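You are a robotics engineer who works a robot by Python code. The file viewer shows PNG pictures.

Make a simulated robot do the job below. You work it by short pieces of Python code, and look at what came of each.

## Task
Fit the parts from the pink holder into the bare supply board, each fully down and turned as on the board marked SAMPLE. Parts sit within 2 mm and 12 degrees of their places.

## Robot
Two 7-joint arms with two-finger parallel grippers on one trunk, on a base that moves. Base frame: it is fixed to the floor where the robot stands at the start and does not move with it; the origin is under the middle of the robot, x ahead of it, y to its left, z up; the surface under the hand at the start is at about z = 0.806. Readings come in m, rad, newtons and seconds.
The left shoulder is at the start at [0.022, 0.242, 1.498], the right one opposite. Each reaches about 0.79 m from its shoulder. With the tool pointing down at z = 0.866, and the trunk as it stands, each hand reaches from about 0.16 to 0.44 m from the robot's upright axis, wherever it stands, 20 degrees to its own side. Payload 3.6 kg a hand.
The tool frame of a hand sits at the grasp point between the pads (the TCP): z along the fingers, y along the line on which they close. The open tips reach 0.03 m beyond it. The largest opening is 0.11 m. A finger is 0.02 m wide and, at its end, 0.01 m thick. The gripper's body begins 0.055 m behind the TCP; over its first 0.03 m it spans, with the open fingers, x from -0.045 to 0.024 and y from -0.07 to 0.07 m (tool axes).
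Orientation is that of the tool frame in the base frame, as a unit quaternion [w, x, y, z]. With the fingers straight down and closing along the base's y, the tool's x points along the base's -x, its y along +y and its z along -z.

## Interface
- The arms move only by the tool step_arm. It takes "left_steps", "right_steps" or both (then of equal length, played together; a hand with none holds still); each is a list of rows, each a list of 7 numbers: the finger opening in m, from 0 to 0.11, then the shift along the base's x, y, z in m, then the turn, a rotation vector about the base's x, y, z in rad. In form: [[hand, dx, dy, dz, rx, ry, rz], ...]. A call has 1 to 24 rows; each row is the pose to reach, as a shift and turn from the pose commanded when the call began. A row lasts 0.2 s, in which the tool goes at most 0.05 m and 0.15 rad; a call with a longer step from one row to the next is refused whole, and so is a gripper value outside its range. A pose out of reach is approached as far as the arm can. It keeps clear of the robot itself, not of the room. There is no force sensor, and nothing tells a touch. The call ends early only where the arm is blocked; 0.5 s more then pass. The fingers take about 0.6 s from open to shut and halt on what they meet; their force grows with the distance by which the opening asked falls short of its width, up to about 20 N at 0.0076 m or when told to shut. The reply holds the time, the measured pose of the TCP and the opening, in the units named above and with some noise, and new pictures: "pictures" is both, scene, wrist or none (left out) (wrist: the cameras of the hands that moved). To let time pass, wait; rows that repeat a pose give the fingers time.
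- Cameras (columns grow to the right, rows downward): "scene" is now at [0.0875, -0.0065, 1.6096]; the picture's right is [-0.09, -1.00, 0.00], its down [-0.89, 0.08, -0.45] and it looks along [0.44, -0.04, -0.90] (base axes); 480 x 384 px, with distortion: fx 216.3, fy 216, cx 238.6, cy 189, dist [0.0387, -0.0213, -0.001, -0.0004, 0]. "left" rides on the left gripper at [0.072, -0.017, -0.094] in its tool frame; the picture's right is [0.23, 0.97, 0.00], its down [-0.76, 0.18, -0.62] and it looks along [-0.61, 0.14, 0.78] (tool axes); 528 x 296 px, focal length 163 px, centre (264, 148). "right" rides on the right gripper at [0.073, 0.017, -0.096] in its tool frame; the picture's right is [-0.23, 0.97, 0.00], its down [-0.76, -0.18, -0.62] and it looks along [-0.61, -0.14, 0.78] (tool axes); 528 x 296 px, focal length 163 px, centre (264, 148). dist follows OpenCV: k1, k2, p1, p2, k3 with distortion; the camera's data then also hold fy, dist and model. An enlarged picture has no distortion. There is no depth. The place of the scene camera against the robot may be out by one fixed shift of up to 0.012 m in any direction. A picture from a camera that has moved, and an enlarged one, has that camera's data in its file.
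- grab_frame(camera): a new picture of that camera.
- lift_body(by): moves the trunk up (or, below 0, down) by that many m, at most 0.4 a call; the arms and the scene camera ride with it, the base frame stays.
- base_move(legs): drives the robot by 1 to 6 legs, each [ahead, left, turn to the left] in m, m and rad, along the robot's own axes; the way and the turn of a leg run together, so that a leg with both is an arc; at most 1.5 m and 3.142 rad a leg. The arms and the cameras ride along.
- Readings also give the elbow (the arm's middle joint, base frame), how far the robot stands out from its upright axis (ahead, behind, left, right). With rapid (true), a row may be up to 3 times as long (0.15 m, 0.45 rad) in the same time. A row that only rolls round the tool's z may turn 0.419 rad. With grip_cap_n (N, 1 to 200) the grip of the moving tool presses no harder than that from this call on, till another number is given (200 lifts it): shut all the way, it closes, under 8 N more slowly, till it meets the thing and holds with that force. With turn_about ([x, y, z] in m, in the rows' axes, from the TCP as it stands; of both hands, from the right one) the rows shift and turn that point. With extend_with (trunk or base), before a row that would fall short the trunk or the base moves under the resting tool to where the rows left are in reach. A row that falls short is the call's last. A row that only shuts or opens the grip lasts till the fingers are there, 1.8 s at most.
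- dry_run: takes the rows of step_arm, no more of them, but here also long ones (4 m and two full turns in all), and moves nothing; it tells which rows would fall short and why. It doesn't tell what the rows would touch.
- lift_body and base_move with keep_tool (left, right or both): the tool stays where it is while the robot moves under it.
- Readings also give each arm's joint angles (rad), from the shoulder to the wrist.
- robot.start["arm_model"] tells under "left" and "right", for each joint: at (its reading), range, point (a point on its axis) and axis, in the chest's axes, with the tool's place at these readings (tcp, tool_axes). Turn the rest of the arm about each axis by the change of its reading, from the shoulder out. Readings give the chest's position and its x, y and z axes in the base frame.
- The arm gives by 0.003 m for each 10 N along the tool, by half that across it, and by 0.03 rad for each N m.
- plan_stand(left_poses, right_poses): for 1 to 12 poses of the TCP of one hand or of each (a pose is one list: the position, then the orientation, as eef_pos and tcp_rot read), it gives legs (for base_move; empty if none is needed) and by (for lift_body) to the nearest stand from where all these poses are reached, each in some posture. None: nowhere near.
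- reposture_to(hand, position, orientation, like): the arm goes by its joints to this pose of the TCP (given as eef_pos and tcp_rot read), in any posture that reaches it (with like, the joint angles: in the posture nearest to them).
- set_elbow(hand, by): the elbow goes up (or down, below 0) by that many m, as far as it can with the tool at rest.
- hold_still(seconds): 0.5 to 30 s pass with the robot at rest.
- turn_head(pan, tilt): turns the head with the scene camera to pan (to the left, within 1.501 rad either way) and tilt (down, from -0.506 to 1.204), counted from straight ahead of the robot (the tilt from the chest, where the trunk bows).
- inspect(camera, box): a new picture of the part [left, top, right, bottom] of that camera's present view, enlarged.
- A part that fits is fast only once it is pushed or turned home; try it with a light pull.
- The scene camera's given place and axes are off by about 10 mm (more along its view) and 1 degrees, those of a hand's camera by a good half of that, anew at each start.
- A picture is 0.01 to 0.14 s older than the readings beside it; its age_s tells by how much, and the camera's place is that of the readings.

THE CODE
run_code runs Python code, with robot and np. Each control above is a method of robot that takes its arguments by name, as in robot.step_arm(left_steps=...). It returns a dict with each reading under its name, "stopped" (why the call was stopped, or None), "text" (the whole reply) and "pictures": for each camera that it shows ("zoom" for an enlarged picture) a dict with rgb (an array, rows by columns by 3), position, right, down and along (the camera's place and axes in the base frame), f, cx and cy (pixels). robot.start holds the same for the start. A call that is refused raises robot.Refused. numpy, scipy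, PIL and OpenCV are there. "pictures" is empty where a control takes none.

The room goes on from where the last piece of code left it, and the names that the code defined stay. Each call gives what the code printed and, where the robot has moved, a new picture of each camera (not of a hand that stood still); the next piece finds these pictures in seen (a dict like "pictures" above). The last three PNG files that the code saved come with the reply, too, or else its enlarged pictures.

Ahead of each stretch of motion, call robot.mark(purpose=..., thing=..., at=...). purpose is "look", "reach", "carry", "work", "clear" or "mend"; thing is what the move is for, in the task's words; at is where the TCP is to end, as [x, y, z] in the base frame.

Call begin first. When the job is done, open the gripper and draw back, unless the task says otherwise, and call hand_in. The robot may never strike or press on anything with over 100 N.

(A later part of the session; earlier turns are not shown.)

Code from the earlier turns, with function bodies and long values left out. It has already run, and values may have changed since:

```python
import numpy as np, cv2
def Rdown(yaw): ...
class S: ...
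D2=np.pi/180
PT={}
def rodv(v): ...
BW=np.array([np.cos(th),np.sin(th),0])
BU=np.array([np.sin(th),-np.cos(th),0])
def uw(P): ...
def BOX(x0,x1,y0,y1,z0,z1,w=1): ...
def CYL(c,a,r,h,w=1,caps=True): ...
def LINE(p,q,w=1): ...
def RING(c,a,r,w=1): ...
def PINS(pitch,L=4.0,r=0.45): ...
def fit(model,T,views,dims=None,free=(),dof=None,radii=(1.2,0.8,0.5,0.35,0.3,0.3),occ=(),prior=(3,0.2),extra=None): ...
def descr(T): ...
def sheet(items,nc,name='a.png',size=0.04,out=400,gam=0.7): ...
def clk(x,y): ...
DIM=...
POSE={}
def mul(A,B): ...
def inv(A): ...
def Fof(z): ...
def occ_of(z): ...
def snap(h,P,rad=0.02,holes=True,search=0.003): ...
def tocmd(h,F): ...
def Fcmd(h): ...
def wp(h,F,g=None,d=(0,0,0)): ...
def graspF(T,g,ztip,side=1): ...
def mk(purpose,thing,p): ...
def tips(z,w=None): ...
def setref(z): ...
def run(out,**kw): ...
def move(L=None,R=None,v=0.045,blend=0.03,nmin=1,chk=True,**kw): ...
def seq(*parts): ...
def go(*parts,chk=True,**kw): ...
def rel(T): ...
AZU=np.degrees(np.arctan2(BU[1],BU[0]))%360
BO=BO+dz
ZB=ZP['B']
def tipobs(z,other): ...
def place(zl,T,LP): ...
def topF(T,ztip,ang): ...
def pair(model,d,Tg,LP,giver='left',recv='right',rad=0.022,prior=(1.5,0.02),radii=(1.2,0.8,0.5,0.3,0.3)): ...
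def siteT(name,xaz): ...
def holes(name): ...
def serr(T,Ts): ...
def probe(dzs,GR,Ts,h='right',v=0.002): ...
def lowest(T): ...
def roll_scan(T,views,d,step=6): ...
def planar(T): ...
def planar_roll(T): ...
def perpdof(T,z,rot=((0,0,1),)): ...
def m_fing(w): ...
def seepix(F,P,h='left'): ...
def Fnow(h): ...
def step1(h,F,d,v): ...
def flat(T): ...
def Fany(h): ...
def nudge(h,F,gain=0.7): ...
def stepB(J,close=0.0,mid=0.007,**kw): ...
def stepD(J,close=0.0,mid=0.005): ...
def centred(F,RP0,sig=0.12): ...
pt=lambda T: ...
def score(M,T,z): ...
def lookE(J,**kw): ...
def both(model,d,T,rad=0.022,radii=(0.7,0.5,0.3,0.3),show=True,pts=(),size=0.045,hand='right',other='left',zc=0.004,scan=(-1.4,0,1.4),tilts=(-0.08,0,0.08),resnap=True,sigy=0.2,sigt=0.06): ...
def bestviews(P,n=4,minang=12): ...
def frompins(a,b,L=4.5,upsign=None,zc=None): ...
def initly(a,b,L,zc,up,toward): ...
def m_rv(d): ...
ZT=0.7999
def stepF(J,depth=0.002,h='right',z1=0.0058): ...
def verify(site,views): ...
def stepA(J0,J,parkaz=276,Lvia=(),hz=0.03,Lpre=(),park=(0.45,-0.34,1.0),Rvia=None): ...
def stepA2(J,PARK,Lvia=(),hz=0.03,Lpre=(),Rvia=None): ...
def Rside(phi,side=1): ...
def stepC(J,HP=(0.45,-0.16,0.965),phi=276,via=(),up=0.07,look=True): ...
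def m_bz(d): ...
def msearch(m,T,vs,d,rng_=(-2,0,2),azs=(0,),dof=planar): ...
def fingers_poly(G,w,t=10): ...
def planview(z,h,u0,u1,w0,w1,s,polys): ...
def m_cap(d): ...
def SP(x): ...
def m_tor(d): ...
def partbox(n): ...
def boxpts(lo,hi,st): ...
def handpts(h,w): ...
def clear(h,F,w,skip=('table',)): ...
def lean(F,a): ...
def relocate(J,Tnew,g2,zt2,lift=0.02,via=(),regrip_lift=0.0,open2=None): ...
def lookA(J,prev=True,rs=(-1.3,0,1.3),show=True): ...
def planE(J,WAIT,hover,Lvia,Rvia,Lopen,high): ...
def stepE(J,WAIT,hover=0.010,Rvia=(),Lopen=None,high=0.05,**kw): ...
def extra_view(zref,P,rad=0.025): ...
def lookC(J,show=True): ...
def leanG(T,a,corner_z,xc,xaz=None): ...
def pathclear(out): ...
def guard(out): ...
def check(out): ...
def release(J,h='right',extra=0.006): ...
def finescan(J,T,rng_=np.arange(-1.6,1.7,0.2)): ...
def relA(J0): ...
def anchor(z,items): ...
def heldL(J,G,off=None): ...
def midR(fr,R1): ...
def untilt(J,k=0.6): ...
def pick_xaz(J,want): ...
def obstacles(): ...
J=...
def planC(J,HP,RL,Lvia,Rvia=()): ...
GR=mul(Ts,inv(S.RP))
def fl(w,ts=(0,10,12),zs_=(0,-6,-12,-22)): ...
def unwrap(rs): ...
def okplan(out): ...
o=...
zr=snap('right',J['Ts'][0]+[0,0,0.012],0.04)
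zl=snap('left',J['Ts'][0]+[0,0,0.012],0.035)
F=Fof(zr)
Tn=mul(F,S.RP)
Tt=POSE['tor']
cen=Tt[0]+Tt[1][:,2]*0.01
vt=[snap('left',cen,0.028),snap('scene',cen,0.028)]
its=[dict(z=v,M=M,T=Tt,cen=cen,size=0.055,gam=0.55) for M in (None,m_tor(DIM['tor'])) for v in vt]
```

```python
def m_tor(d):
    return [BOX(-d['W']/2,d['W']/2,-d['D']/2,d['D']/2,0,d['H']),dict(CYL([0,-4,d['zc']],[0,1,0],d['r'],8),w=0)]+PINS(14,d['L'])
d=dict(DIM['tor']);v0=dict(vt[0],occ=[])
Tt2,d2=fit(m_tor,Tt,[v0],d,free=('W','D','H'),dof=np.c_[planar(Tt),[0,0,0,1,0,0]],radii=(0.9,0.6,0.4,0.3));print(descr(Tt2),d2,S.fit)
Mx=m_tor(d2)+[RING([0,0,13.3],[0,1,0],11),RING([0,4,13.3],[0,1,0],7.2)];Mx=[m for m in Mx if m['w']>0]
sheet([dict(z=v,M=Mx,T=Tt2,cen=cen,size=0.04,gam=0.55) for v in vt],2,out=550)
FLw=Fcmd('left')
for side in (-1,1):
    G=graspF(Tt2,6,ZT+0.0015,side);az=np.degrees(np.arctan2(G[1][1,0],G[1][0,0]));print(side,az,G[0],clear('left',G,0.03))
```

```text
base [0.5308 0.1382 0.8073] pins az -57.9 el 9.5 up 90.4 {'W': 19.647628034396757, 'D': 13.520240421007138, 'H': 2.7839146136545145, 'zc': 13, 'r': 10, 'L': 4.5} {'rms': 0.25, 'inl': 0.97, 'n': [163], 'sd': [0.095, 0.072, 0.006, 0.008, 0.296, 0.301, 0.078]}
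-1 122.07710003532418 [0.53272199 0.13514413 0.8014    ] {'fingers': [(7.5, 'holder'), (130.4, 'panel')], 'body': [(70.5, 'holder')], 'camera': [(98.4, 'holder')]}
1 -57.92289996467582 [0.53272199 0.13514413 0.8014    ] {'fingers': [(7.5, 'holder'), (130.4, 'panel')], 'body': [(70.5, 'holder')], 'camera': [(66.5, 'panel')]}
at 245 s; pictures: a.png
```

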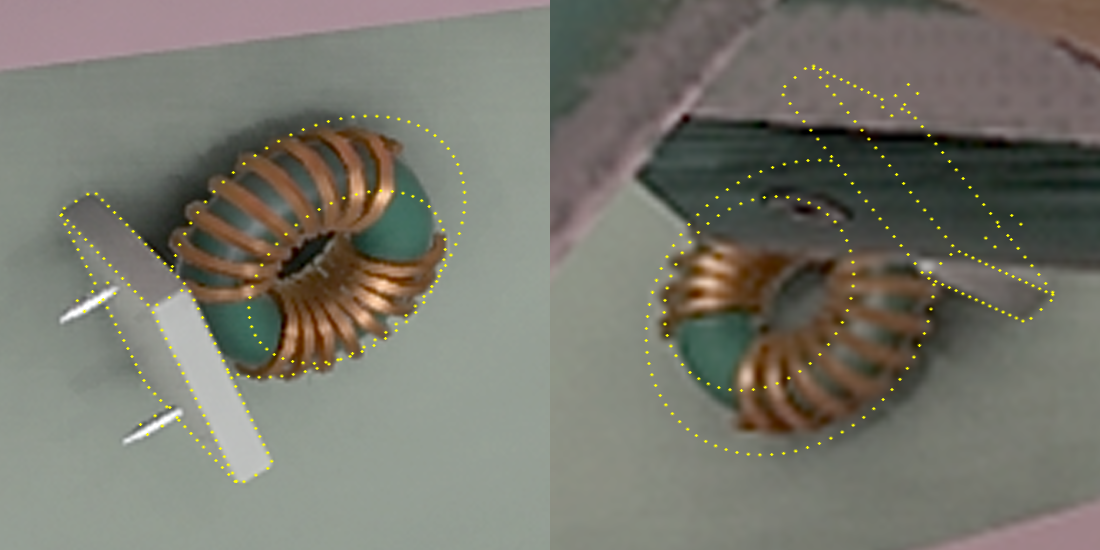

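```python
DIM['tor']=dict(d2,zc=12.3,r=9.7)
J0=J;J0['extra']=0.0033
relA(J0)
J=dict(name='toroid coil',m=m_tor,d=DIM['tor'],T=Tt2,g=5.5,zt=ZT+0.0015,side=-1,top=22,Rang=0,Lopen=0.029,Ropen=0.022,Rz=9.0,site='L13',xaz=AZU,size=0.05)
G=graspF(J['T'],J['g'],J['zt'],-1);F=Fcmd('right');PARK=(np.array([0.45,-0.30,1.0]),Rdown(350*D2))
mk('reach',J['name'],wp('left',G,None,(0,0,0.025))[0])
go(dict(R=[wp('right',F,None,(0,-0.03,0.06)),wp('right',PARK,J['Ropen'])],L=[wp('left',G,J['Lopen'],(0,0,0.055)),wp('left',G,J['Lopen'],(0,0,0.025))]))
lookA(J,True)
for n in ('C20','D3'): verify(n,S.vprev)
```

```text
R t 245.8 err [-0.9 -0.4 -1. ] [ 0. -0.  8.] grip 0.0262 q [ 1.1  0.5 -1.7  2.   1.5 -1.7  0.4]
right holes 17 rms 0.03 kin err [ 0.45 -0.35  0.95] [ 0.4 -1.  -0.7]
left holes 50 rms 0.09 kin err [ 0.03 -0.87  0.3 ] [ 0.2  0.3 -2. ]
Q19 site err mm [-0.    0.13 -0.05] rot mrad [ 3.  1. -4.] 0.7 [405, 298]
L t 249.2 err [-0.2  0.   0.2] [ 3.  3. -2.] grip 0.0303 q [ 0.3  0.6 -0.4  1.9  1.4 -2.2  0.4]
R t 249.2 err [ 0.9  0.9 -1.2] [-1. -4. -8.] grip 0.0229 q [ 1.4  0.8 -1.5  2.3  2.  -2.  -1. ]
left holes 46 rms 0.08 kin err [-0.35 -1.97  1.42] [ 0.2  0.9 -0.3]
base [0.5307 0.1382 0.8073] pins az -57.3 el 9.5 up 90.4 moved [-0.09  0.04  0.  ] 0.88 [116]
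C20 site err mm [0.1  0.01 0.26] rot mrad [-1. -0.  1.] 0.87 [306, 0]
D3 site err mm [-0.01  0.26 -0.15] rot mrad [ 1. -0. -1.] 0.95 [43, 8]
at 249 s; pictures: scene, right, left, p.png
```

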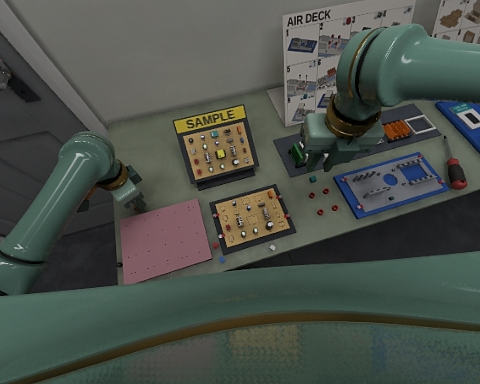

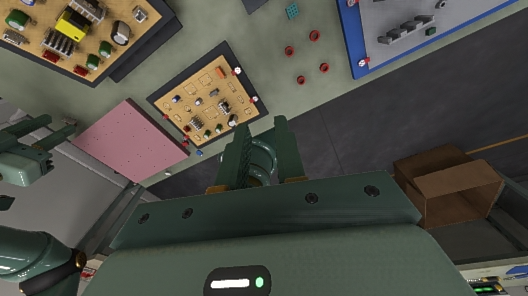

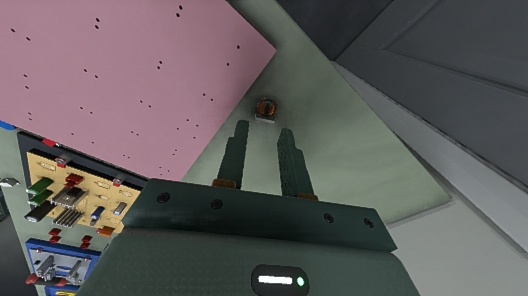

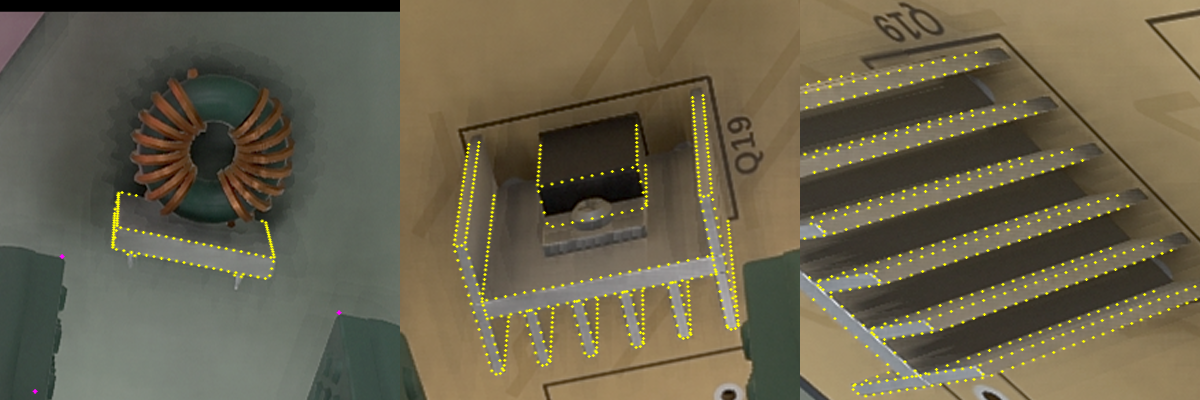

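```python
z=stepB(J,mid=0.008)
sheet([dict(z=z,M=J['m'](J['d']),T=J['TB'],pts=tips(z),size=0.05)],1,out=450)
F0=Fcmd('left');print(J['LP'][1].round(3))
def planC2(J,HP,RL,Lvia,Rvia=(),ang=None):
    LP=J['LP'];FL=(np.array(HP)-RL@LP[0],RL);Tp=mul(FL,LP)
    FR=topF(Tp,J['top']+12,J['Rang'] if ang is None else ang)
    return seq(dict(L=Lvia+[wp('left',FL)],R=list(Rvia)+[wp('right',FR,J['Ropen'])])),FL,FR,Tp
RL=Rside(276*D2,-1)@rodv([0,9.5*D2,0]);HP=(0.45,-0.16,0.965)
Lvia=[wp('left',F0,None,(0,0,0.06)),wp('left',(np.array([0.50,0.02,0.94]),midR(0.5,RL)))]
o,FL,FR,Tp=planC2(J,HP,RL,Lvia)
print(len(o['left'][0]),Tp[1].round(3),np.degrees(np.arctan2(FR[1][1,0],FR[1][0,0])),okplan(o),pathclear(o))
```

```text
mid [0.5  0.28 8.24]
L t 251.4 err [ 0.2 -0.1  0.5] [-2. -4. -2.] grip 0.0189 q [ 0.2  0.5 -0.4  1.8  1.3 -2.1  0.3]
left holes 32 rms 0.06 kin err [-1.3  -0.85  0.62] [-0.7  1.7  0.6]
F-G [0.46 0.07 0.36]
base [0.5311 0.1384 0.8073] pins az -57.1 el 9.5 up 90.4 0.8 [62]
LP [ 4.16 -0.03 -5.57]
[[-0.007  0.162  0.987]
 [-1.    -0.007 -0.006]
 [ 0.006 -0.987  0.162]]
25 [[ 0.995 -0.097  0.006]
 [ 0.097  0.995  0.003]
 [-0.006 -0.003  1.   ]] 5.588232250845005 (True, 'every row is in reach') {('left', 'fingers'): (103.1, 'panel', 9), ('left', 'body'): (54.8, 'S_J7', 21), ('left', 'camera'): (106.8, 'holder', 0), ('right', 'fingers'): (161.7, 'Q19', 19), ('right', 'body'): (232.3, 'S_C20', 10), ('right', 'camera'): (220.2, 'S_L13', 24)}
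at 251 s; pictures: scene, left, a.png
```

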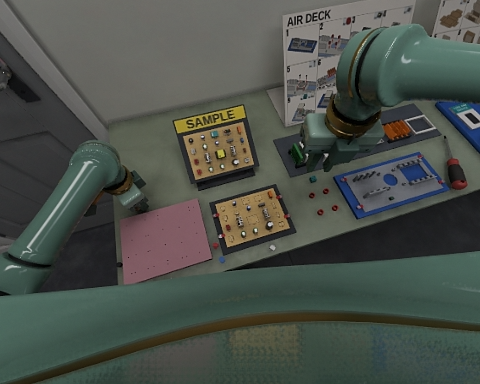

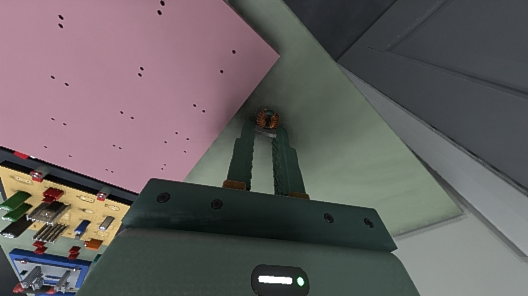

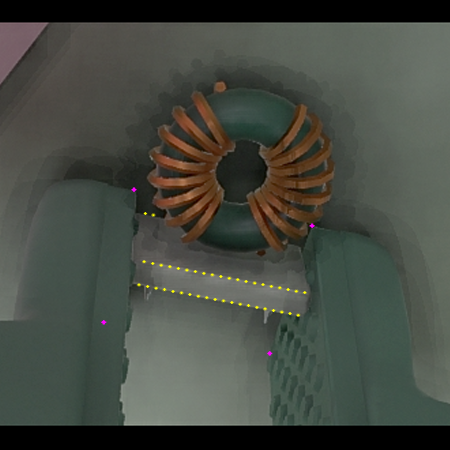

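```python
check(o);mk('carry',J['name']+', upright to the right hand',tocmd('left',FL)[0]);run(o)
lookC(J)
```

```text
L t 257.4 err [ 0.3 -0.2 -0.3] [-1.  4. -5.] grip 0.0189 q [-0.1  0.2 -0.5  1.8  2.2 -1.1  1.7]
R t 257.4 err [-0.1  0.2  0. ] [ 2. -2.  4.] grip 0.0229 q [ 1.4  0.4 -1.5  2.1  2.  -2.  -0.9]
right holes 36 rms 0.07 kin err [-0.69 -0.36  0.55] [-0.5 -2.2  0.1]
in L: moved [-0.01  0.04 -0.09] [ 5. -1. -1.] 0.75 [57]
in R+S: moved [-4.05  0.24 -0.08] 0.65 [68, 54] tilt [8. 2.] holes 36 [(68, 1.9), (62, 3.0), (62, 0.9), (58, -1.1), (53, -3.8)]
at 257 s; pictures: scene, right, left, a.png
```

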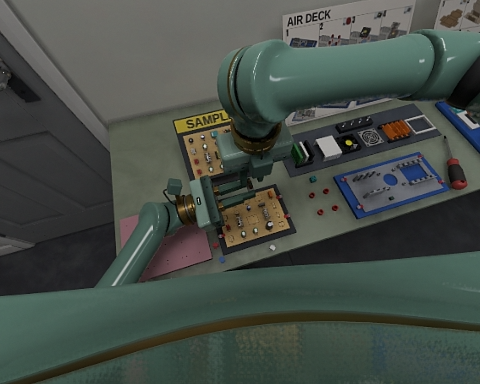

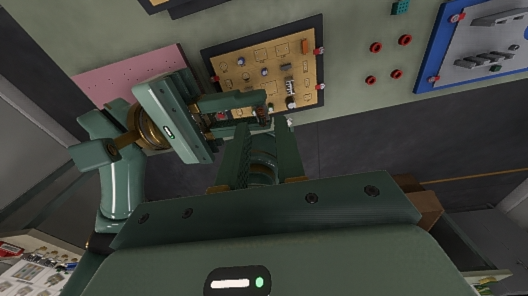

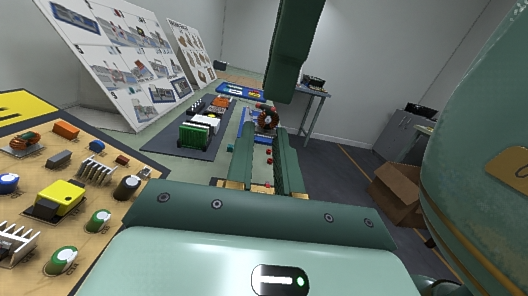

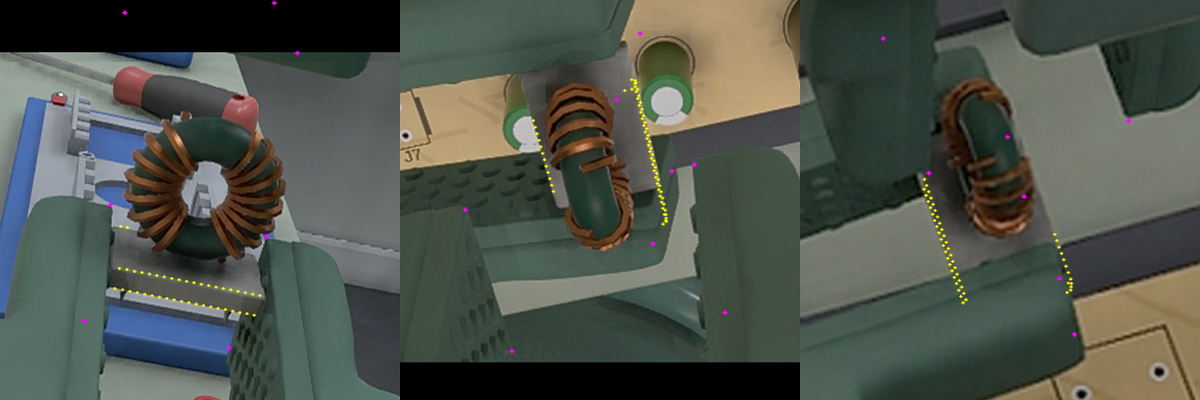

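```python
zl,zr,zs=J['zC'];M=m_tor(J['d'])
zl0=snap('left',J['TC'][0]+[0,0,0.006],0.02,True);print(zl0['nh'])
Tk=mul(Fof(zl0),J['LP']);print(Tk[0],J['TC'][0])
def setocc(Ta): zr['occ']=zs['occ']=[occ_of(zr),(m_fing(0.0209),mul(Ta,inv(J['LP'])))]
res=[]
for a in (-2,-1,0,1,2):
  for b in (-1,0,1):
    for c in (-1.5,0,1.5):
        Ta=(Tk[0]+np.array([a,b,c])*1e-3,Tk[1]);setocc(Ta)
        Ta,_=fit(m_tor,Ta,[zr,zs],J['d'],radii=(0.8,0.5,0.3,0.3),prior=(1.5,0.005));f=S.fit;setocc(Ta);res.append((score(M,Ta,zr)+score(M,Ta,zs),f,Ta))
res.sort(key=lambda r:-r[0])
for r in res[:6]: print(round(r[0]),r[1]['inl'],r[1]['n'],((r[2][0]-Tk[0])*1e3).round(2))
T2=res[0][2];setocc(T2);zl=place(zl,(T2[0],Tk[1]),J['LP'])
sheet([dict(z=z,M=M,T=T2,pts=tips(zl)+tips(zr),cen=T2[0]+[0,0,0.008]) for z in (zr,zs)],2,size=0.045,out=550)
```

```text
0
[ 0.44928588 -0.15968003  0.96488357] [ 0.44524055 -0.15944189  0.9648055 ]
95 0.68 [91, 62] [ 1.23  0.78 -0.24]
95 0.64 [92, 60] [ 1.17  0.72 -0.4 ]
95 0.61 [94, 64] [ 0.84  0.7  -1.02]
95 0.61 [94, 65] [ 1.08  0.71 -0.57]
94 0.64 [97, 63] [ 0.82  0.69 -0.96]
93 0.63 [93, 60] [ 0.93  0.7  -0.72]
at 257 s; pictures: a.png
```

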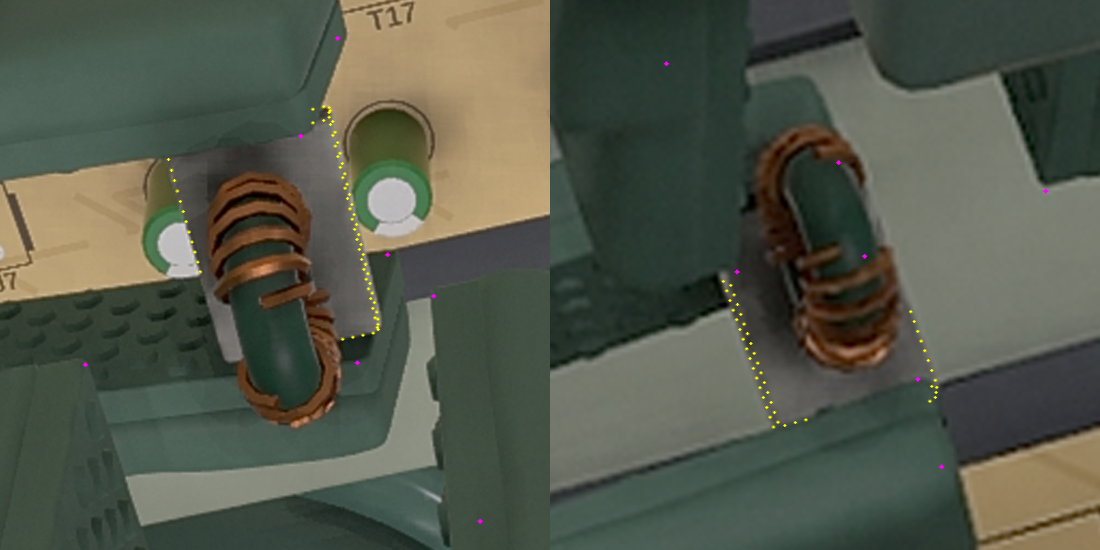

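```python
T2=(Tk[0]+np.array([1.1,0.73,-0.5])*1e-3,T2[1]);zl=place(zl,(T2[0],Tk[1]),J['LP']);setref(zl);setref(zr);J['TC']=T2
print(T2[1].round(3))
stepD(J,mid=0.008)
zD=J['zD'];F=Fof(zD);print('TC in R',(mul(inv(F),J['TC'])[0]*1e3).round(2))
zl2=snap('left',T2[0]+[0,0,0.008],0.022,False)
sheet([dict(z=zD,M=M,T=J['TD'],pts=tips(zD),size=0.045),dict(z=zl2,M=M,T=mul(Fof(zl2),J['LP']),size=0.045)],2,out=500)
```

```text
[[ 0.995 -0.095  0.007]
 [ 0.095  0.996  0.001]
 [-0.007 -0.     1.   ]]
  mid [ 0.29 -0.19  7.6 ]
R t 259.5 err [1.7 0.6 0. ] [ 4.  5. -5.] grip 0.0064 q [ 1.3  0.4 -1.5  2.1  1.9 -2.  -1. ]
right holes 34 rms 0.06 kin err [ 0.19 -1.73 -1.1 ] [-0.7 -3.  -0.5]
F-G [ 0.19  0.01 -0.03]
RP [-0.02 -0.2   9.03] 0.49 [22]
TC in R [-0.18  0.04  8.97]
at 260 s; pictures: scene, right, a.png
```

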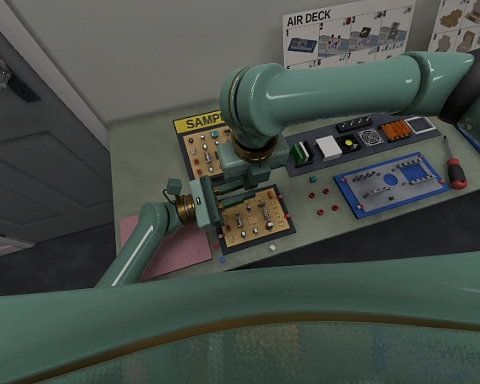

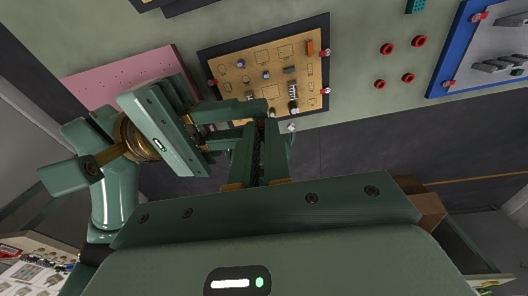

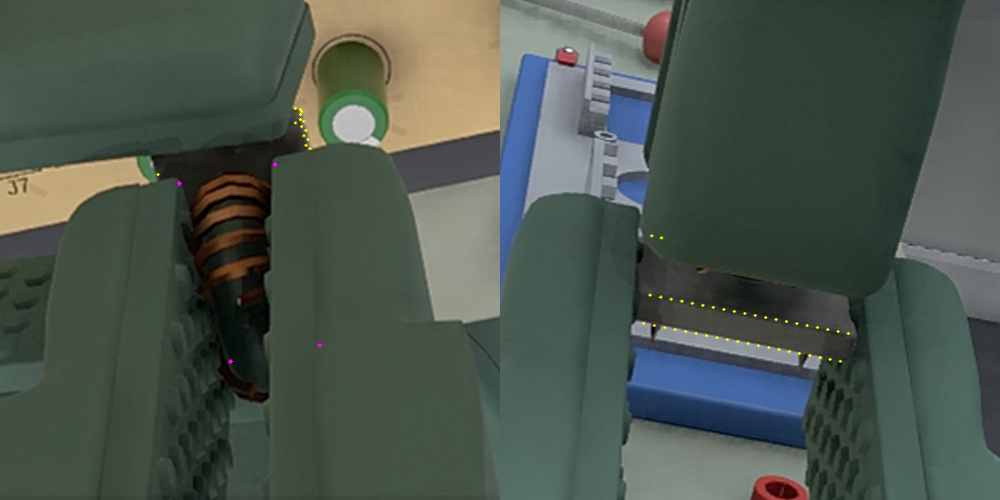

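```python
S.RP=(np.array([-0.0001,0.0,0.009]),S.RP[1])
Ts=siteT('L13',J['xaz']);GR=mul(Ts,inv(S.RP));print(Ts[0],np.degrees(np.arctan2(GR[1][1,0],GR[1][0,0])))
for p,az in [((0.47,0.035,0.86),165),((0.49,0.035,0.86),165),((0.47,0.02,0.86),165),((0.45,0.02,0.86),160),((0.50,0.02,0.86),165),((0.50,0.02,0.86),172)]:
    W=(np.array(p),Rdown(az*D2));print(p,az,seepix(W,Ts[0]+[0,0,0.01]),clear('left',W,0.03))
print(descr(POSE['BZ']),uw(POSE['BZ'][0]),m_bz(DIM['bz']))
```

```text
[ 0.48494169 -0.19635454  0.81350106] -83.72479477171953
(0.47, 0.035, 0.86) 165 (array([ 76., 131.]), 0.306) {'fingers': [(44.1, 'holder'), (82.7, 'clip')], 'body': [(107.5, 'S_J7')], 'camera': [(154.8, 'holder')]}
(0.49, 0.035, 0.86) 165 (array([ 63., 116.]), 0.3) {'fingers': [(44.1, 'holder'), (65.8, 'panel')], 'body': [(96.4, 'S_J7')], 'camera': [(154.8, 'holder')]}
(0.47, 0.02, 0.86) 165 (array([ 88., 131.]), 0.295) {'fingers': [(44.1, 'holder'), (70.7, 'screw')], 'body': [(105.1, 'S_J7')], 'camera': [(155.0, 'holder')]}
(0.45, 0.02, 0.86) 160 (array([111., 154.]), 0.308) {'fingers': [(44.1, 'holder'), (69.3, 'screw')], 'body': [(119.2, 'S_J7')], 'camera': [(154.8, 'holder')]}
(0.5, 0.02, 0.86) 165 (array([ 68., 108.]), 0.286) {'fingers': [(44.1, 'holder'), (52.9, 'panel')], 'body': [(88.2, 'S_Q18')], 'camera': [(155.0, 'holder')]}
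(0.5, 0.02, 0.86) 172 (array([51., 84.]), 0.278) {'fingers': [(44.1, 'holder'), (50.3, 'panel')], 'body': [(82.5, 'S_Q18')], 'camera': [(154.8, 'holder')]}
base [0.3734 0.1876 0.8044] pins az -121.1 el -88.3 up -121.1 [-286.92064856   21.81932083] [{'t': 'c', 'c': array([0., 0., 0.]), 'a': array([0., 0., 1.]), 'r': 5.820564701558889, 'h': 9.364183573514474, 'w': 1, 'caps': True}, {'t': 'r', 'c': array([0.        , 0.        , 9.38418357]), 'a': array([0., 0., 1.]), 'r': 1.1566570649797103, 'w': 1}, {'t': 'c', 'c': array([-3.8,  0. , -3.3]), 'a': array([0., 0., 1.]), 'r': 0.45, 'h': 3.3, 'w': 1, 'caps': False, 'pin': 1}, {'t': 'c', 'c': array([ 3.8,  0. , -3.3]), 'a': array([0., 0., 1.]), 'r': 0.45, 'h': 3.3, 'w': 1, 'caps': False, 'pin': 1}]
at 260 s; pictures: none, as the robot has not moved
```

```python
WAIT=(np.array([0.46,0.035,0.86]),Rdown(165*D2))
T=stepE(J,WAIT,hover=0.011,Lopen=0.03,tilts=(-0.08,0,0.08))
```

```text
via 0 0 R final az 276.27520522828047 [(7.2, 'D3'), (18.5, 'fixture')]
L t 266.4 err [-1.5 -0.5  1.1] [-8. -0. -5.] grip 0.0308 q [ 0.5  0.6 -1.   2.1  1.5 -2.2  1.7]
R t 266.4 err [-0.4 -1.7 -0.5] [-5.  4.  3.] grip 0.0064 q [ 1.1  0.4 -1.6  1.8  1.5 -1.7  0.2]
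right holes 17 rms 0.04 kin err [2.46 0.14 1.16] [-1.1  0.5 -0.9]
left holes 51 rms 0.09 kin err [ 0.95 -1.43 -0.06] [ 0.   0.3 -0.4]
fit 0.46 0.8 [66, 84] moved [-0.01 -0.34  0.63] [-2. -1.  2.] best [(98, -0.7, 2), (95, -0.7, 36), (95, -0.6, 27), (95, -0.6, 27), (79, -1.4, 19)]
site err mm [-0.63 -0.02 11.53] rot mrad [-4. -5.  4.] RP [0.24 0.04 8.37]
at 266 s; pictures: scene, right, left, a.png
```

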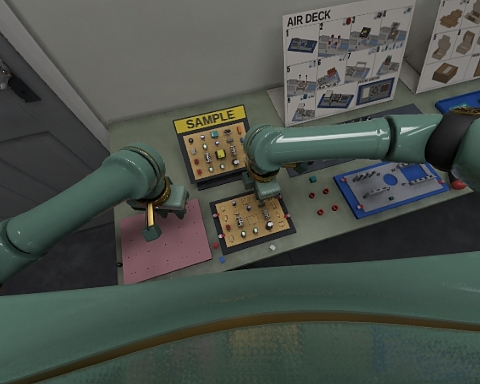

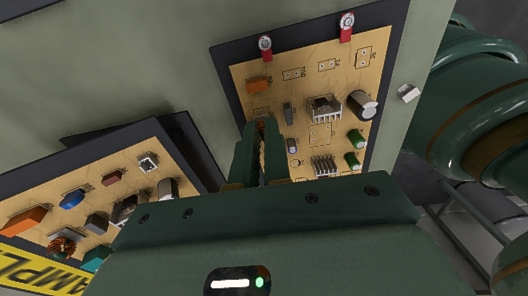

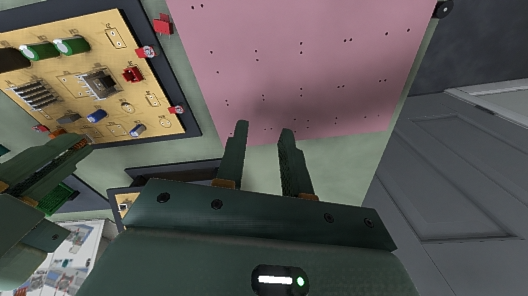

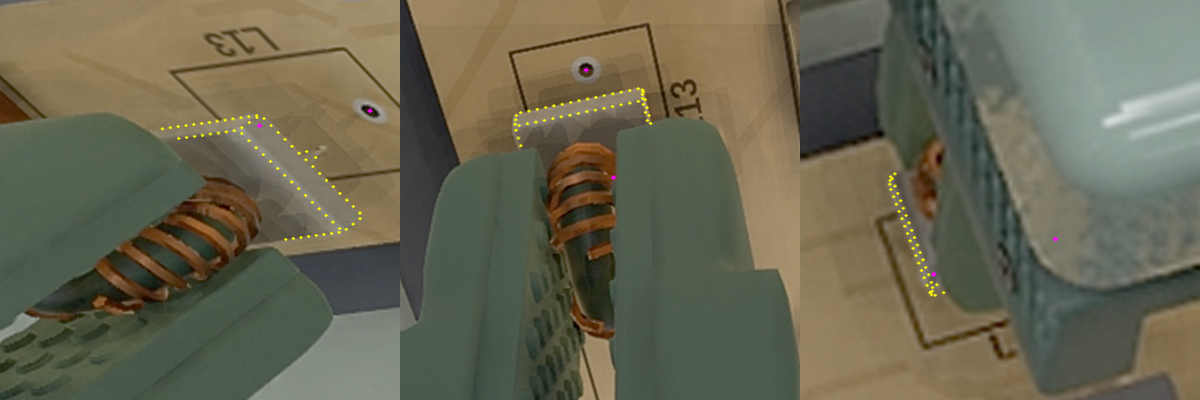

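```python
print(stepF(J))
zr=snap('right',J['Ts'][0]+[0,0,0.006],0.022);zl=snap('left',J['Ts'][0]+[0,0,0.006],0.022)
Tn=mul(Fof(zr),S.RP)
for v in (zr,zl): v['occ']=[occ_of(zr),occ_of(zl)]+S.others
Tb=POSE['BZ'];zb=[snap('left',Tb[0]+[0,0,0.004],0.018),snap('scene',Tb[0]+[0,0,0.004],0.018)]
sheet([dict(z=v,M=J['m'](J['d']),T=Tn,size=0.045) for v in (zr,zl)]+[dict(z=v,T=Tb,size=0.035,gam=0.4) for v in zb],2,out=500)
```

```text
site err mm [ 0.27 -0.    6.13] rot mrad [ 8. -0. -4.]
    site err mm [0.26 0.11 1.96] rot mrad [-2.  2.  4.]
    site err mm [0.19 0.23 0.23] rot mrad [-2.  2.  5.]
lag [ 0.33 -0.29  2.23]
True
right holes 12 rms 0.03 kin err [ 0.17 -1.56  0.65] [-1.   2.9 -0.2]
left holes 51 rms 0.08 kin err [ 0.15 -2.72  1.44] [ 0.6  0.9 -0.7]
left holes 51 rms 0.08 kin err [ 0.15 -2.72  1.44] [ 0.6  0.9 -0.7]
at 269 s; pictures: scene, right, a.png
```

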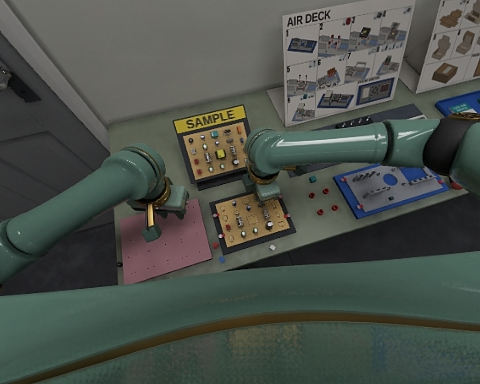

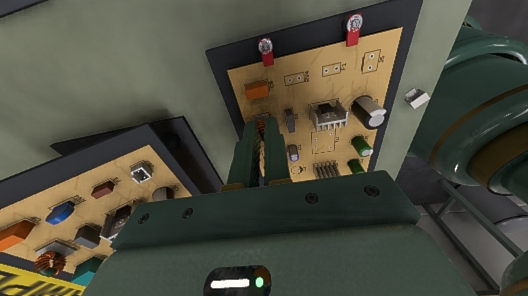

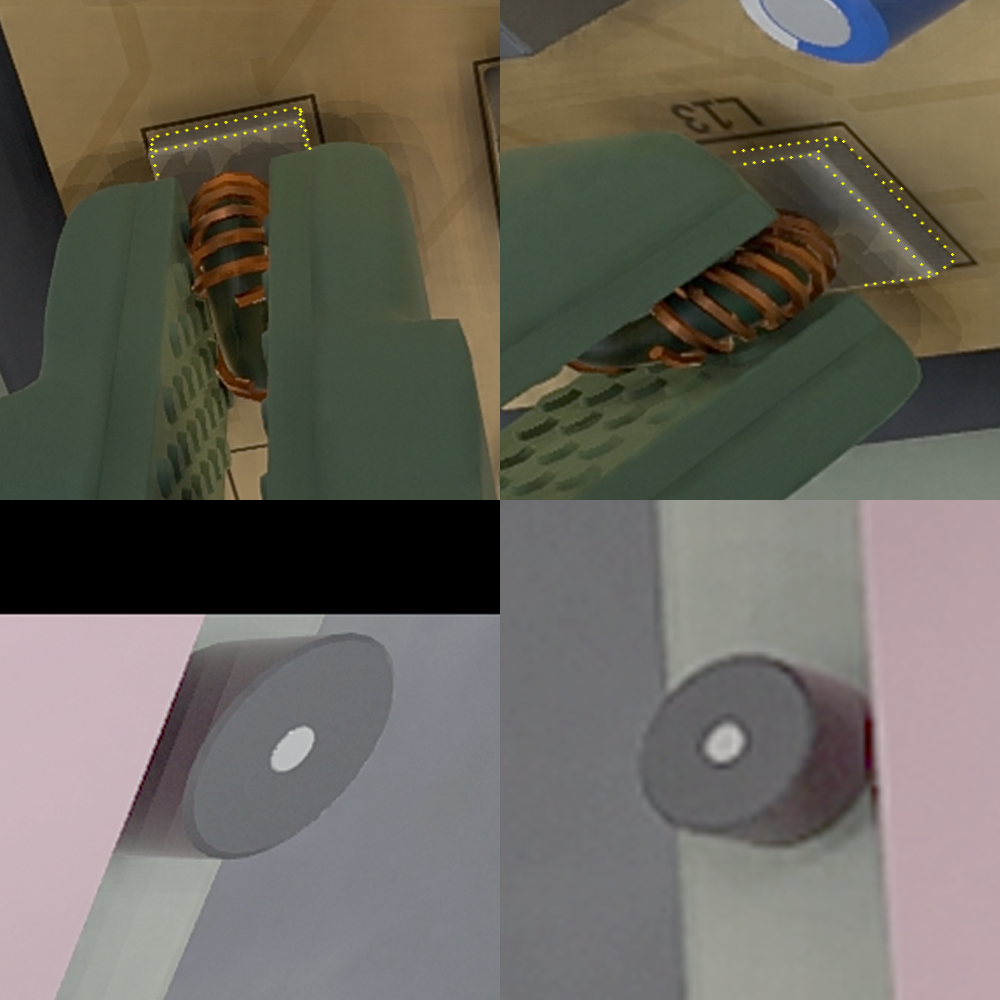

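```python
BF=(BO,np.column_stack([BU,BW,[0,0,1]]));zt=(ZT-ZB)*1e3
holderM=([BOX(-276,-60.4,-34,140,zt,(0.816-ZB)*1e3,0)],BF)
for v in zb: v['occ']=[holderM]
print([v['nh'] for v in zb])
d=DIM['bz'];mb=lambda d:m_bz(d)[:2]
Tn,dn=fit(mb,Tb,zb,d,free=('r','H','ri'),dof=np.eye(6)[:,:5],radii=(1.2,0.8,0.5,0.3,0.3));print(descr(Tn),uw(Tn[0]),dn,S.fit,Tn[1][:,2])
edge=([LINE([-276,0,(0.816-ZB)*1e3],[-276,45,(0.816-ZB)*1e3]),LINE([-292,0,zt],[-292,45,zt])],BF)
its=[dict(z=v,M=mb(dn),T=Tn,size=0.035,gam=0.4) for v in zb]+[dict(z=dict(v,occ=[]),M=edge[0],T=BF,cen=Tn[0]+[0,0,0.006],size=0.035,gam=0.4) for v in zb]
sheet(its,2,out=500)
```

```text
[51, 59]
base [0.3735 0.1878 0.8043] pins az -163.7 el -89.8 up -163.7 [-287.12555895   21.92857617] {'r': 5.949575753901263, 'H': 9.028810763876061, 'ri': 1.0215013801500639, 'L': 4.5} {'rms': 0.34, 'inl': 0.9, 'n': [102, 132], 'sd': [0.049, 0.211, 0.413, 0.011, 0.007, 0.025, 0.331, 0.088]} [0.00272536 0.00079502 0.99999597]
at 269 s; pictures: a.png
```

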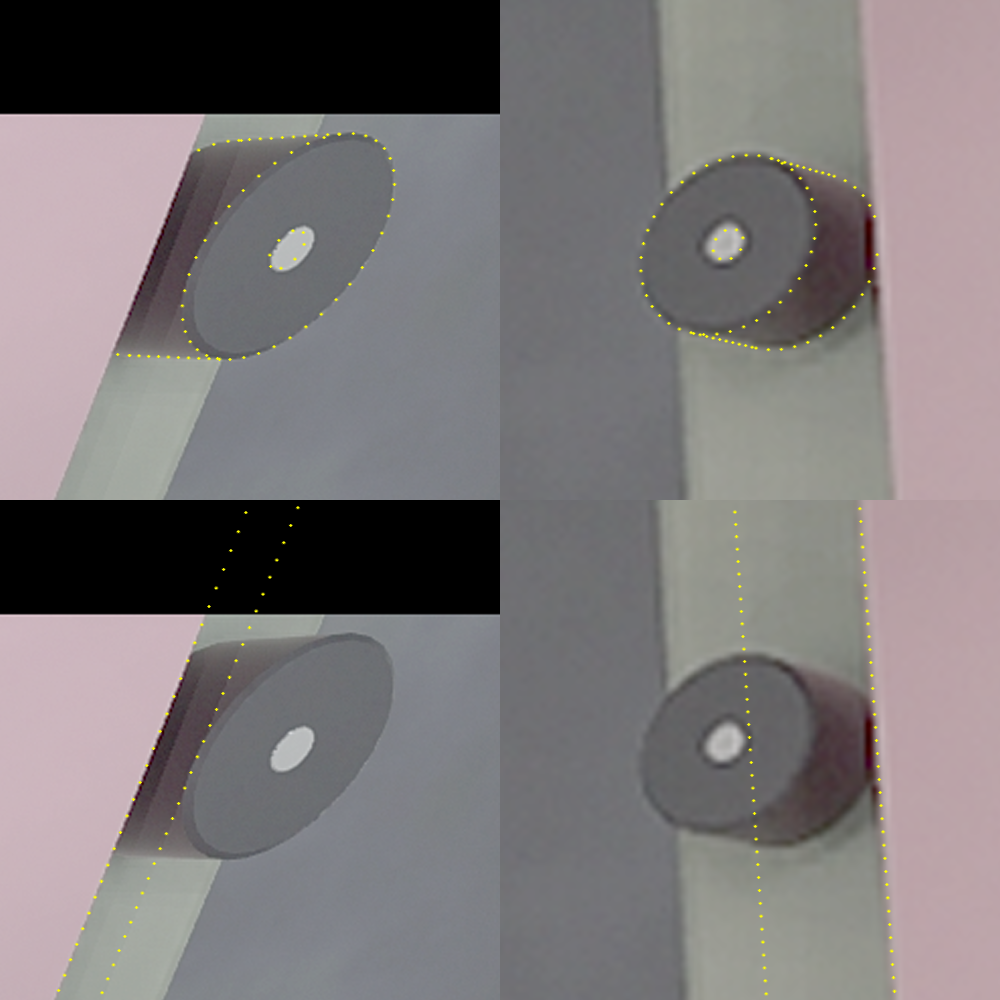

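```python
DIM['bz']=dict(dn,H=9.2,ri=1.1);Tbz=(np.r_[Tn[0][:2],0.8043],np.eye(3));POSE['BZ']=Tbz
Gb=(Tbz[0]+[0,0,0.0022]-BU*0.003,Rdown((AZU-180)*D2));print(Gb[0],clear('left',Gb,0.02))
print('holder obstacle',[o for o in obstacles() if o[0]=='holder'][0][2:])
Ts=siteT('BZ2',AZU);print(Ts[0])
for p,az in [((0.46,-0.30,0.88),195),((0.46,-0.30,0.86),205),((0.47,-0.29,0.86),200),((0.47,-0.32,0.86),215),((0.47,-0.30,0.86),350),((0.45,-0.30,0.86),340)]:
    W=(np.array(p),Rdown(az*D2));o=seq(dict(R=[wp('right',Fcmd('right'),None,(0,0,0.05)),wp('right',W)]));print(p,az,seepix(W,Ts[0]+[0,0,0.005],'right'),seepix(W,Ts[0]+[-0.02,0.03,0.09],'right'),okplan(o)[0])
o=seq(dict(L=[wp('left',Gb,0.02,(0,0,0.05)),wp('left',Gb,0.02)]));print(okplan(o))
for az in (0,45,96,140,186,-45,-84):
    o=seq(dict(L=[wp('left',(Ts[0]+[0,0,0.05],Rdown(min(165,max(az,60))*D2))),wp('left',(Ts[0]+[0,0,0.05],Rdown(az*D2))),wp('left',(Ts[0]+[0,0,0.003],Rdown(az*D2)))]));print(az,okplan(o)[1][:120],clear('left',(Ts[0]+[0,0,0.0022],Rdown(az*D2)),0.018,('table','board','fixture')))
```

```text
[0.37316715 0.19074865 0.8065    ] {'fingers': [(4.1, 'holder'), (247.1, 'fixture')], 'body': [(75.6, 'holder')], 'camera': [(140.0, 'table')]}
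holder obstacle (array([-276.        ,  -34.        ,  -13.60106185]), array([-60.4       , 140.        ,   2.39893815]))
[ 0.47327515 -0.09200468  0.81350106]
(0.46, -0.3, 0.88) 195 (array([422., 118.]), 0.299) (array([552., 148.]), 0.272) True
(0.46, -0.3, 0.86) 205 (array([412., 149.]), 0.296) (array([527., 199.]), 0.277) True
(0.47, -0.29, 0.86) 200 (array([422., 131.]), 0.281) (array([561., 174.]), 0.259) True
(0.47, -0.32, 0.86) 215 (array([406., 166.]), 0.319) (array([500., 220.]), 0.305) True
(0.47, -0.3, 0.86) 350 (array([128., 159.]), 0.304) (array([ 76., 229.]), 0.298) True
(0.45, -0.3, 0.86) 340 (array([137., 167.]), 0.309) (array([ 96., 236.]), 0.303) True
(True, 'every row is in reach')
0 every row is in reach {'fingers': [(3.1, 'clip'), (4.4, 'screw')], 'body': [(63.2, 'Q18')], 'camera': [(43.9, 'S_Q18')]}
45 every row is in reach {'fingers': [(0.2, 'clip'), (5.8, 'screw')], 'body': [(45.8, 'S_C20')], 'camera': [(77.1, 'S_J7')]}
96 every row is in reach {'fingers': [(4.9, 'clip'), (12.4, 'screw')], 'body': [(39.2, 'S_C20')], 'camera': [(110.5, 'holder')]}
140 every row is in reach {'fingers': [(9.1, 'C10'), (11.2, 'clip')], 'body': [(36.9, 'S_C14')], 'camera': [(108.0, 'J8')]}
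186 every row is in reach {'fingers': [(1.6, 'clip'), (3.8, 'screw')], 'body': [(54.8, 'S_C20')], 'camera': [(91.5, 'Q18')]}
-45 every row is in reach {'fingers': [(10.4, 'C10'), (12.4, 'clip')], 'body': [(45.4, 'S_C14')], 'camera': [(52.4, 'S_T17')]}
-84 left hand would fall short: row 22, 23, 24 (row 22: the arm would meet the other arm; short by 0.0 m and 0.14 rad; the l {'fingers': [(4.9, 'clip'), (12.4, 'screw')], 'body': [(42.4, 'S_C14')], 'camera': [(81.6, 'S_C20')]}
at 269 s; pictures: scene
```

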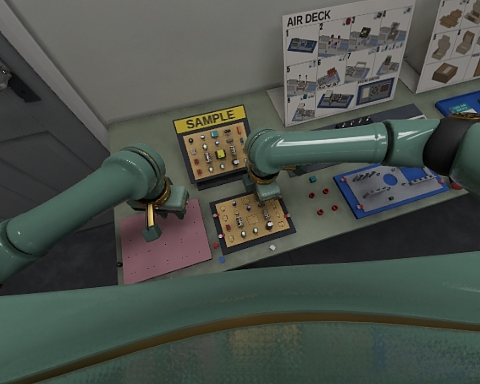

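```python
J0=J;J0['extra']=0.007
relA(J0)
J=dict(name='buzzer',m=m_bz,d=DIM['bz'],T=Tbz,site='BZ2',xaz=AZU,size=0.035,top=9.2)
Gb=(Tbz[0]+[0,0,0.0036]-BU*0.003,Rdown((AZU-180)*D2));F=Fcmd('right');OBS=(np.array([0.47,-0.30,0.87]),Rdown(350*D2))
mk('reach',J['name'],wp('left',Gb,None,(0,0,0.02))[0])
go(dict(R=[wp('right',F,None,(0,-0.03,0.03)),wp('right',OBS,0.022)],L=[wp('left',Gb,0.021,(0.005,-0.01,0.05)),wp('left',Gb,0.021,(0,0,0.02))]))
z=snap('left',Tbz[0]+[0,0,0.004],0.022);setref(z);zs=snap('scene',Tbz[0]+[0,0,0.004],0.02)
print('F-G',((Fof(z)[0]-Gb[0])*1e3).round(2))
z['occ']=z['occ']+[holderM]
Tn,_=fit(mb,Tbz,[z,zb[0]],J['d'],dof=np.eye(6)[:,:5],radii=(1,0.7,0.5,0.3,0.3));print(descr(Tn),((Tn[0]-Tbz[0])*1e3).round(2),S.fit)
sheet([dict(z=z,M=mb(J['d']),T=Tn,pts=tips(z),size=0.045,gam=0.45)]+[dict(z=v,M=S.Jprev['m'](S.Jprev['d']),T=S.Tprev) for v in S.vprev],3,size=0.04,out=450)
```

```text
R t 270.2 err [-0.1  0.  -1.7] [ 0. -3. -3.] grip 0.0136 q [ 1.1  0.4 -1.6  1.8  1.6 -1.7  0.2]
right holes 19 rms 0.02 kin err [ 0.18 -1.58 -0.  ] [-2.   1.  -0.7]
left holes 51 rms 0.09 kin err [ 0.14 -2.72  1.46] [ 0.6  0.8 -0.7]
L13 site err mm [ 0.21  0.28 -0.3 ] rot mrad [ 5. -4.  5.] 0.72 [75, 74]
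L t 273.3 err [0.8 1.7 0.3] [-6. -6.  6.] grip 0.0213 q [ 0.1  1.3 -0.9  2.3  1.1 -1.5  0.1]
R t 273.3 err [-0.6  0.6 -0.4] [ 4. -1. -1.] grip 0.0217 q [ 1.1  0.8 -1.6  2.   1.6 -1.7 -1.3]
left holes 13 rms 0.07 kin err [-0.11 -2.02  0.12] [ 0.7 -1.3  0.8]
F-G [-0.63  0.22 19.08]
base [0.3735 0.1876 0.8043] pins az -62.7 el -89.8 up -62.7 [ 0.01 -0.15 -0.  ] {'rms': 0.35, 'inl': 0.88, 'n': [122, 101], 'sd': [0.041, 0.064, 0.046, 0.008, 0.006]}
at 273 s; pictures: scene, right, left, a.png
```

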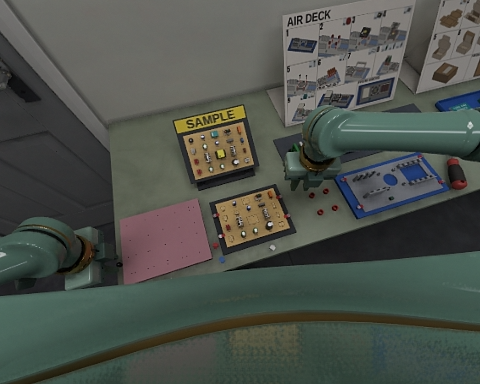

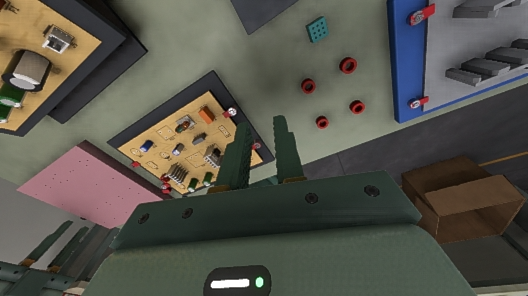

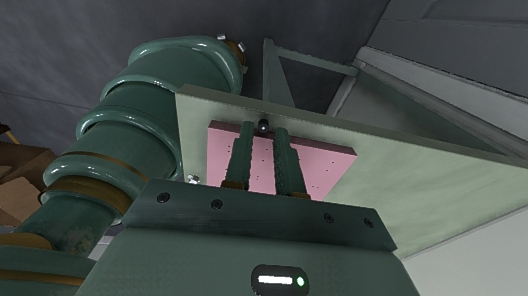

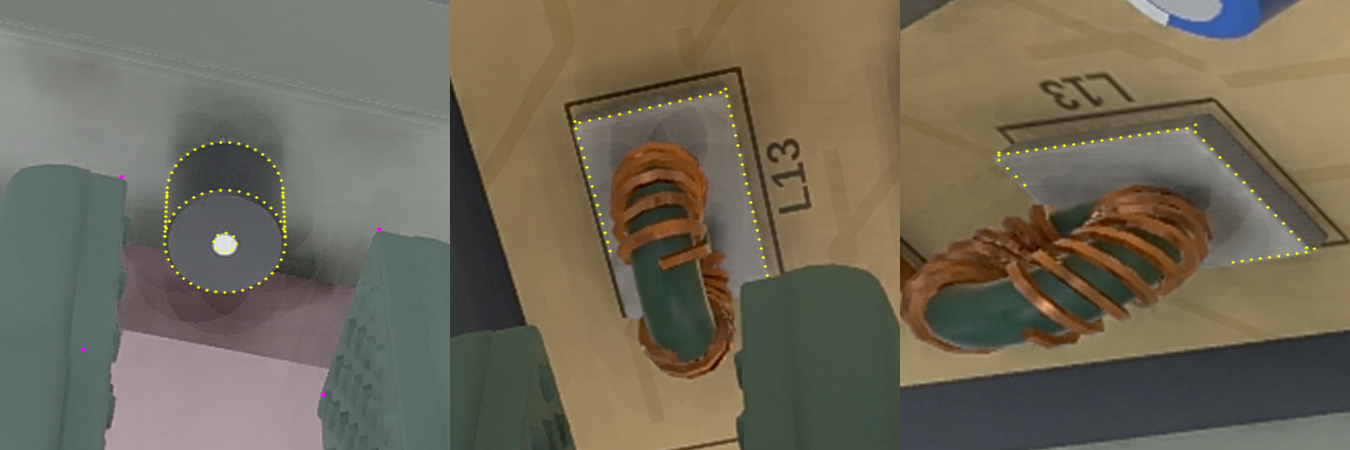

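```python
Gb=(np.r_[Tn[0][:2],0.8043]+[0,0,0.0036]-BU*0.003,Gb[1]);J['T']=(np.r_[Tn[0][:2],0.8043],np.eye(3))
mk('reach',J['name'],tocmd('left',Gb)[0])
step1('left',Gb,(0,0,0.005),0.01);F=Fany('left')
if F is not None: print('  mid',((F[0]-Gb[0])*1e3).round(2));nudge('left',F)
go(dict(L=[wp('left',Gb)],v=0.004),('grip',{'left':0.0},1))
z=snap('left',J['T'][0]+[0,0,0.004],0.018);setref(z);F=Fof(z);print('F-G',((F[0]-Gb[0])*1e3).round(2))
y=F[1][:,1];T0=(J['T'][0]-y*((J['T'][0]-F[0])@y),np.eye(3))
T1,_=fit(mb,T0,[z],J['d'],dof=np.eye(6)[:,[0,1,3,4]],radii=(1,0.7,0.5,0.3,0.3));print(descr(T1),S.fit,((T1[0]-J['T'][0])*1e3).round(2))
J['LP']=mul(inv(F),T1);print(J['LP'][0]*1e3);J['zB']=z
sheet([dict(z=z,M=M_,T=T1,pts=tips(z),size=0.035,gam=0.4) for M_ in (None,mb(J['d']))],2,out=500)
```

```text
mid [-0.87 -0.35  4.85]
L t 275.7 err [0.7 1.2 1.7] [-0. -2.  3.] grip 0.0107 q [ 0.1  1.2 -0.9  2.3  1.1 -1.5  0.1]
left holes 11 rms 0.05 kin err [-0.33 -1.58  1.02] [ 0.8 -0.5  0.4]
F-G [0.37 0.77 0.61]
base [0.374  0.1887 0.8043] pins az 99.8 el -85.8 up 99.8 {'rms': 0.4, 'inl': 0.84, 'n': [63], 'sd': [0.109, 0.103, 0.014, 0.015]} [ 0.47  1.07 -0.  ]
[-2.72212227  0.13062692  4.20256959]
at 276 s; pictures: scene, left, a.png
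```

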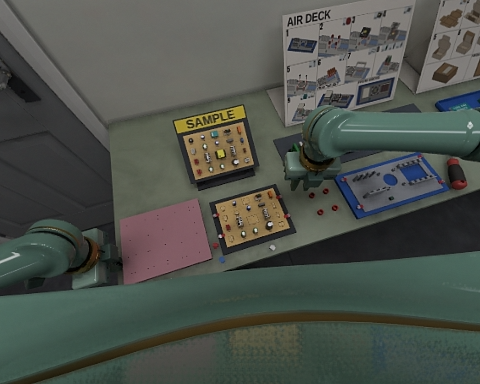

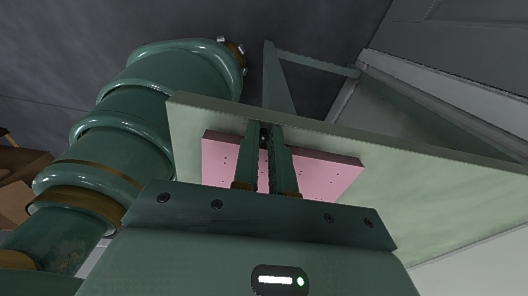

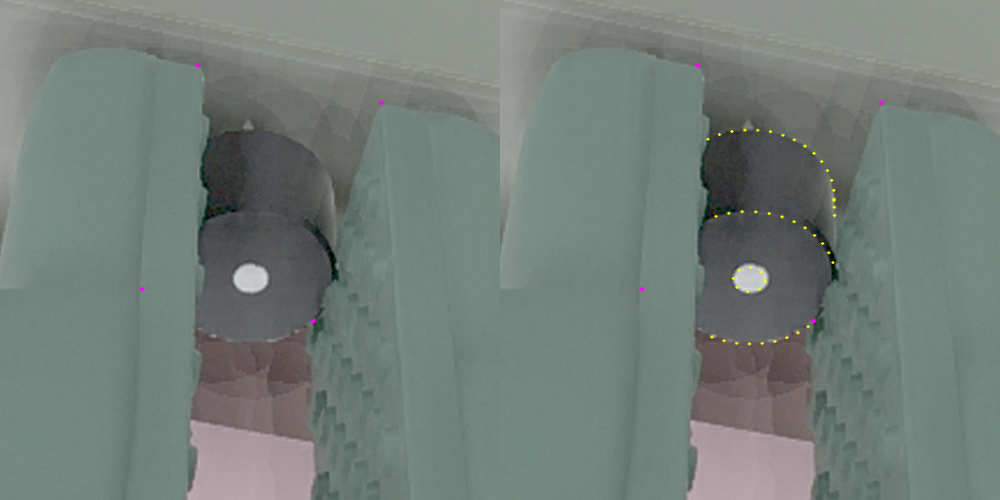

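```python
F=Fof(z);cam=z['position']-T1[0];a=np.arctan2(cam[1],cam[0])
sheet([dict(z=z,T=T1,size=0.035,gam=0.4)],1,'q.png',out=500)
p,dv=clk(248.5,122);X=p+dv*((0.8043-0.0045)-p[2])/dv[2];print('pin tip',((X-T1[0])*1e3).round(2),np.degrees(a))
tipc=T1[0]-T1[1][:,2]*0.0045;v=X-tipc;apin=np.arctan2(v[1],v[0]);print(np.degrees(apin),np.linalg.norm(v)*1e3)
T1=(T1[0],T1[1]@rodv([0,0,apin]));S.RP=mul(inv(F),(T1[0],rodv([0,0,apin])))
J['xaz']=AZU-180;Ts=J['Ts']=siteT('BZ2',J['xaz']);GL=mul(Ts,inv(S.RP));print(np.degrees(np.arctan2(GL[1][1,0],GL[1][0,0])),clear('left',GL,0.017,('table','board','fixture')))
F0=Fcmd('left');mk('carry','buzzer to BZ2',tocmd('left',GL)[0])
go(dict(L=[wp('left',F0,None,(0,0,0.06)),wp('left',GL,None,(-0.01,0.04,0.06)),wp('left',GL,None,(0,0,0.04))]))
Tn=mul(Fcmd('left'),S.RP)
vs=[snap(c,Tn[0]+[0,0,0.002],0.018) for c in ('left','right','scene')];Tn=mul(Fof(vs[0]),S.RP)
for v in vs: v['occ']=[occ_of(vs[0]),occ_of(vs[1])]
sheet([dict(z=v,M=M_,T=Tn,cen=Tn[0]+[0,0,0.001],size=0.03,gam=0.5) for M_ in (None,m_bz(J['d'])) for v in vs],3,out=420)
```

```text
pin tip [-1.33  3.2  -4.5 ] 109.14634481108232
113.84558857126719 3.143526743688765
78.97817503139106 {'fingers': [(1.2, 'clip'), (4.8, 'screw')], 'body': [(41.6, 'S_C14')], 'camera': [(112.9, 'holder')]}
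L t 278.3 err [-0.6 -1.8 -0.2] [-4.  2. -2.] grip 0.0107 q [ 0.7  0.3 -1.1  1.8  1.5 -2.3  0.4]
left holes 22 rms 0.09 kin err [ 0.64 -0.27 -0.28] [ 1.6 -0.7 -0.2]
right holes 36 rms 0.07 kin err [-0.18 -0.92  1.16] [-1.6  0.8 -0.6]
at 278 s; pictures: scene, left, q.png, a.png
```

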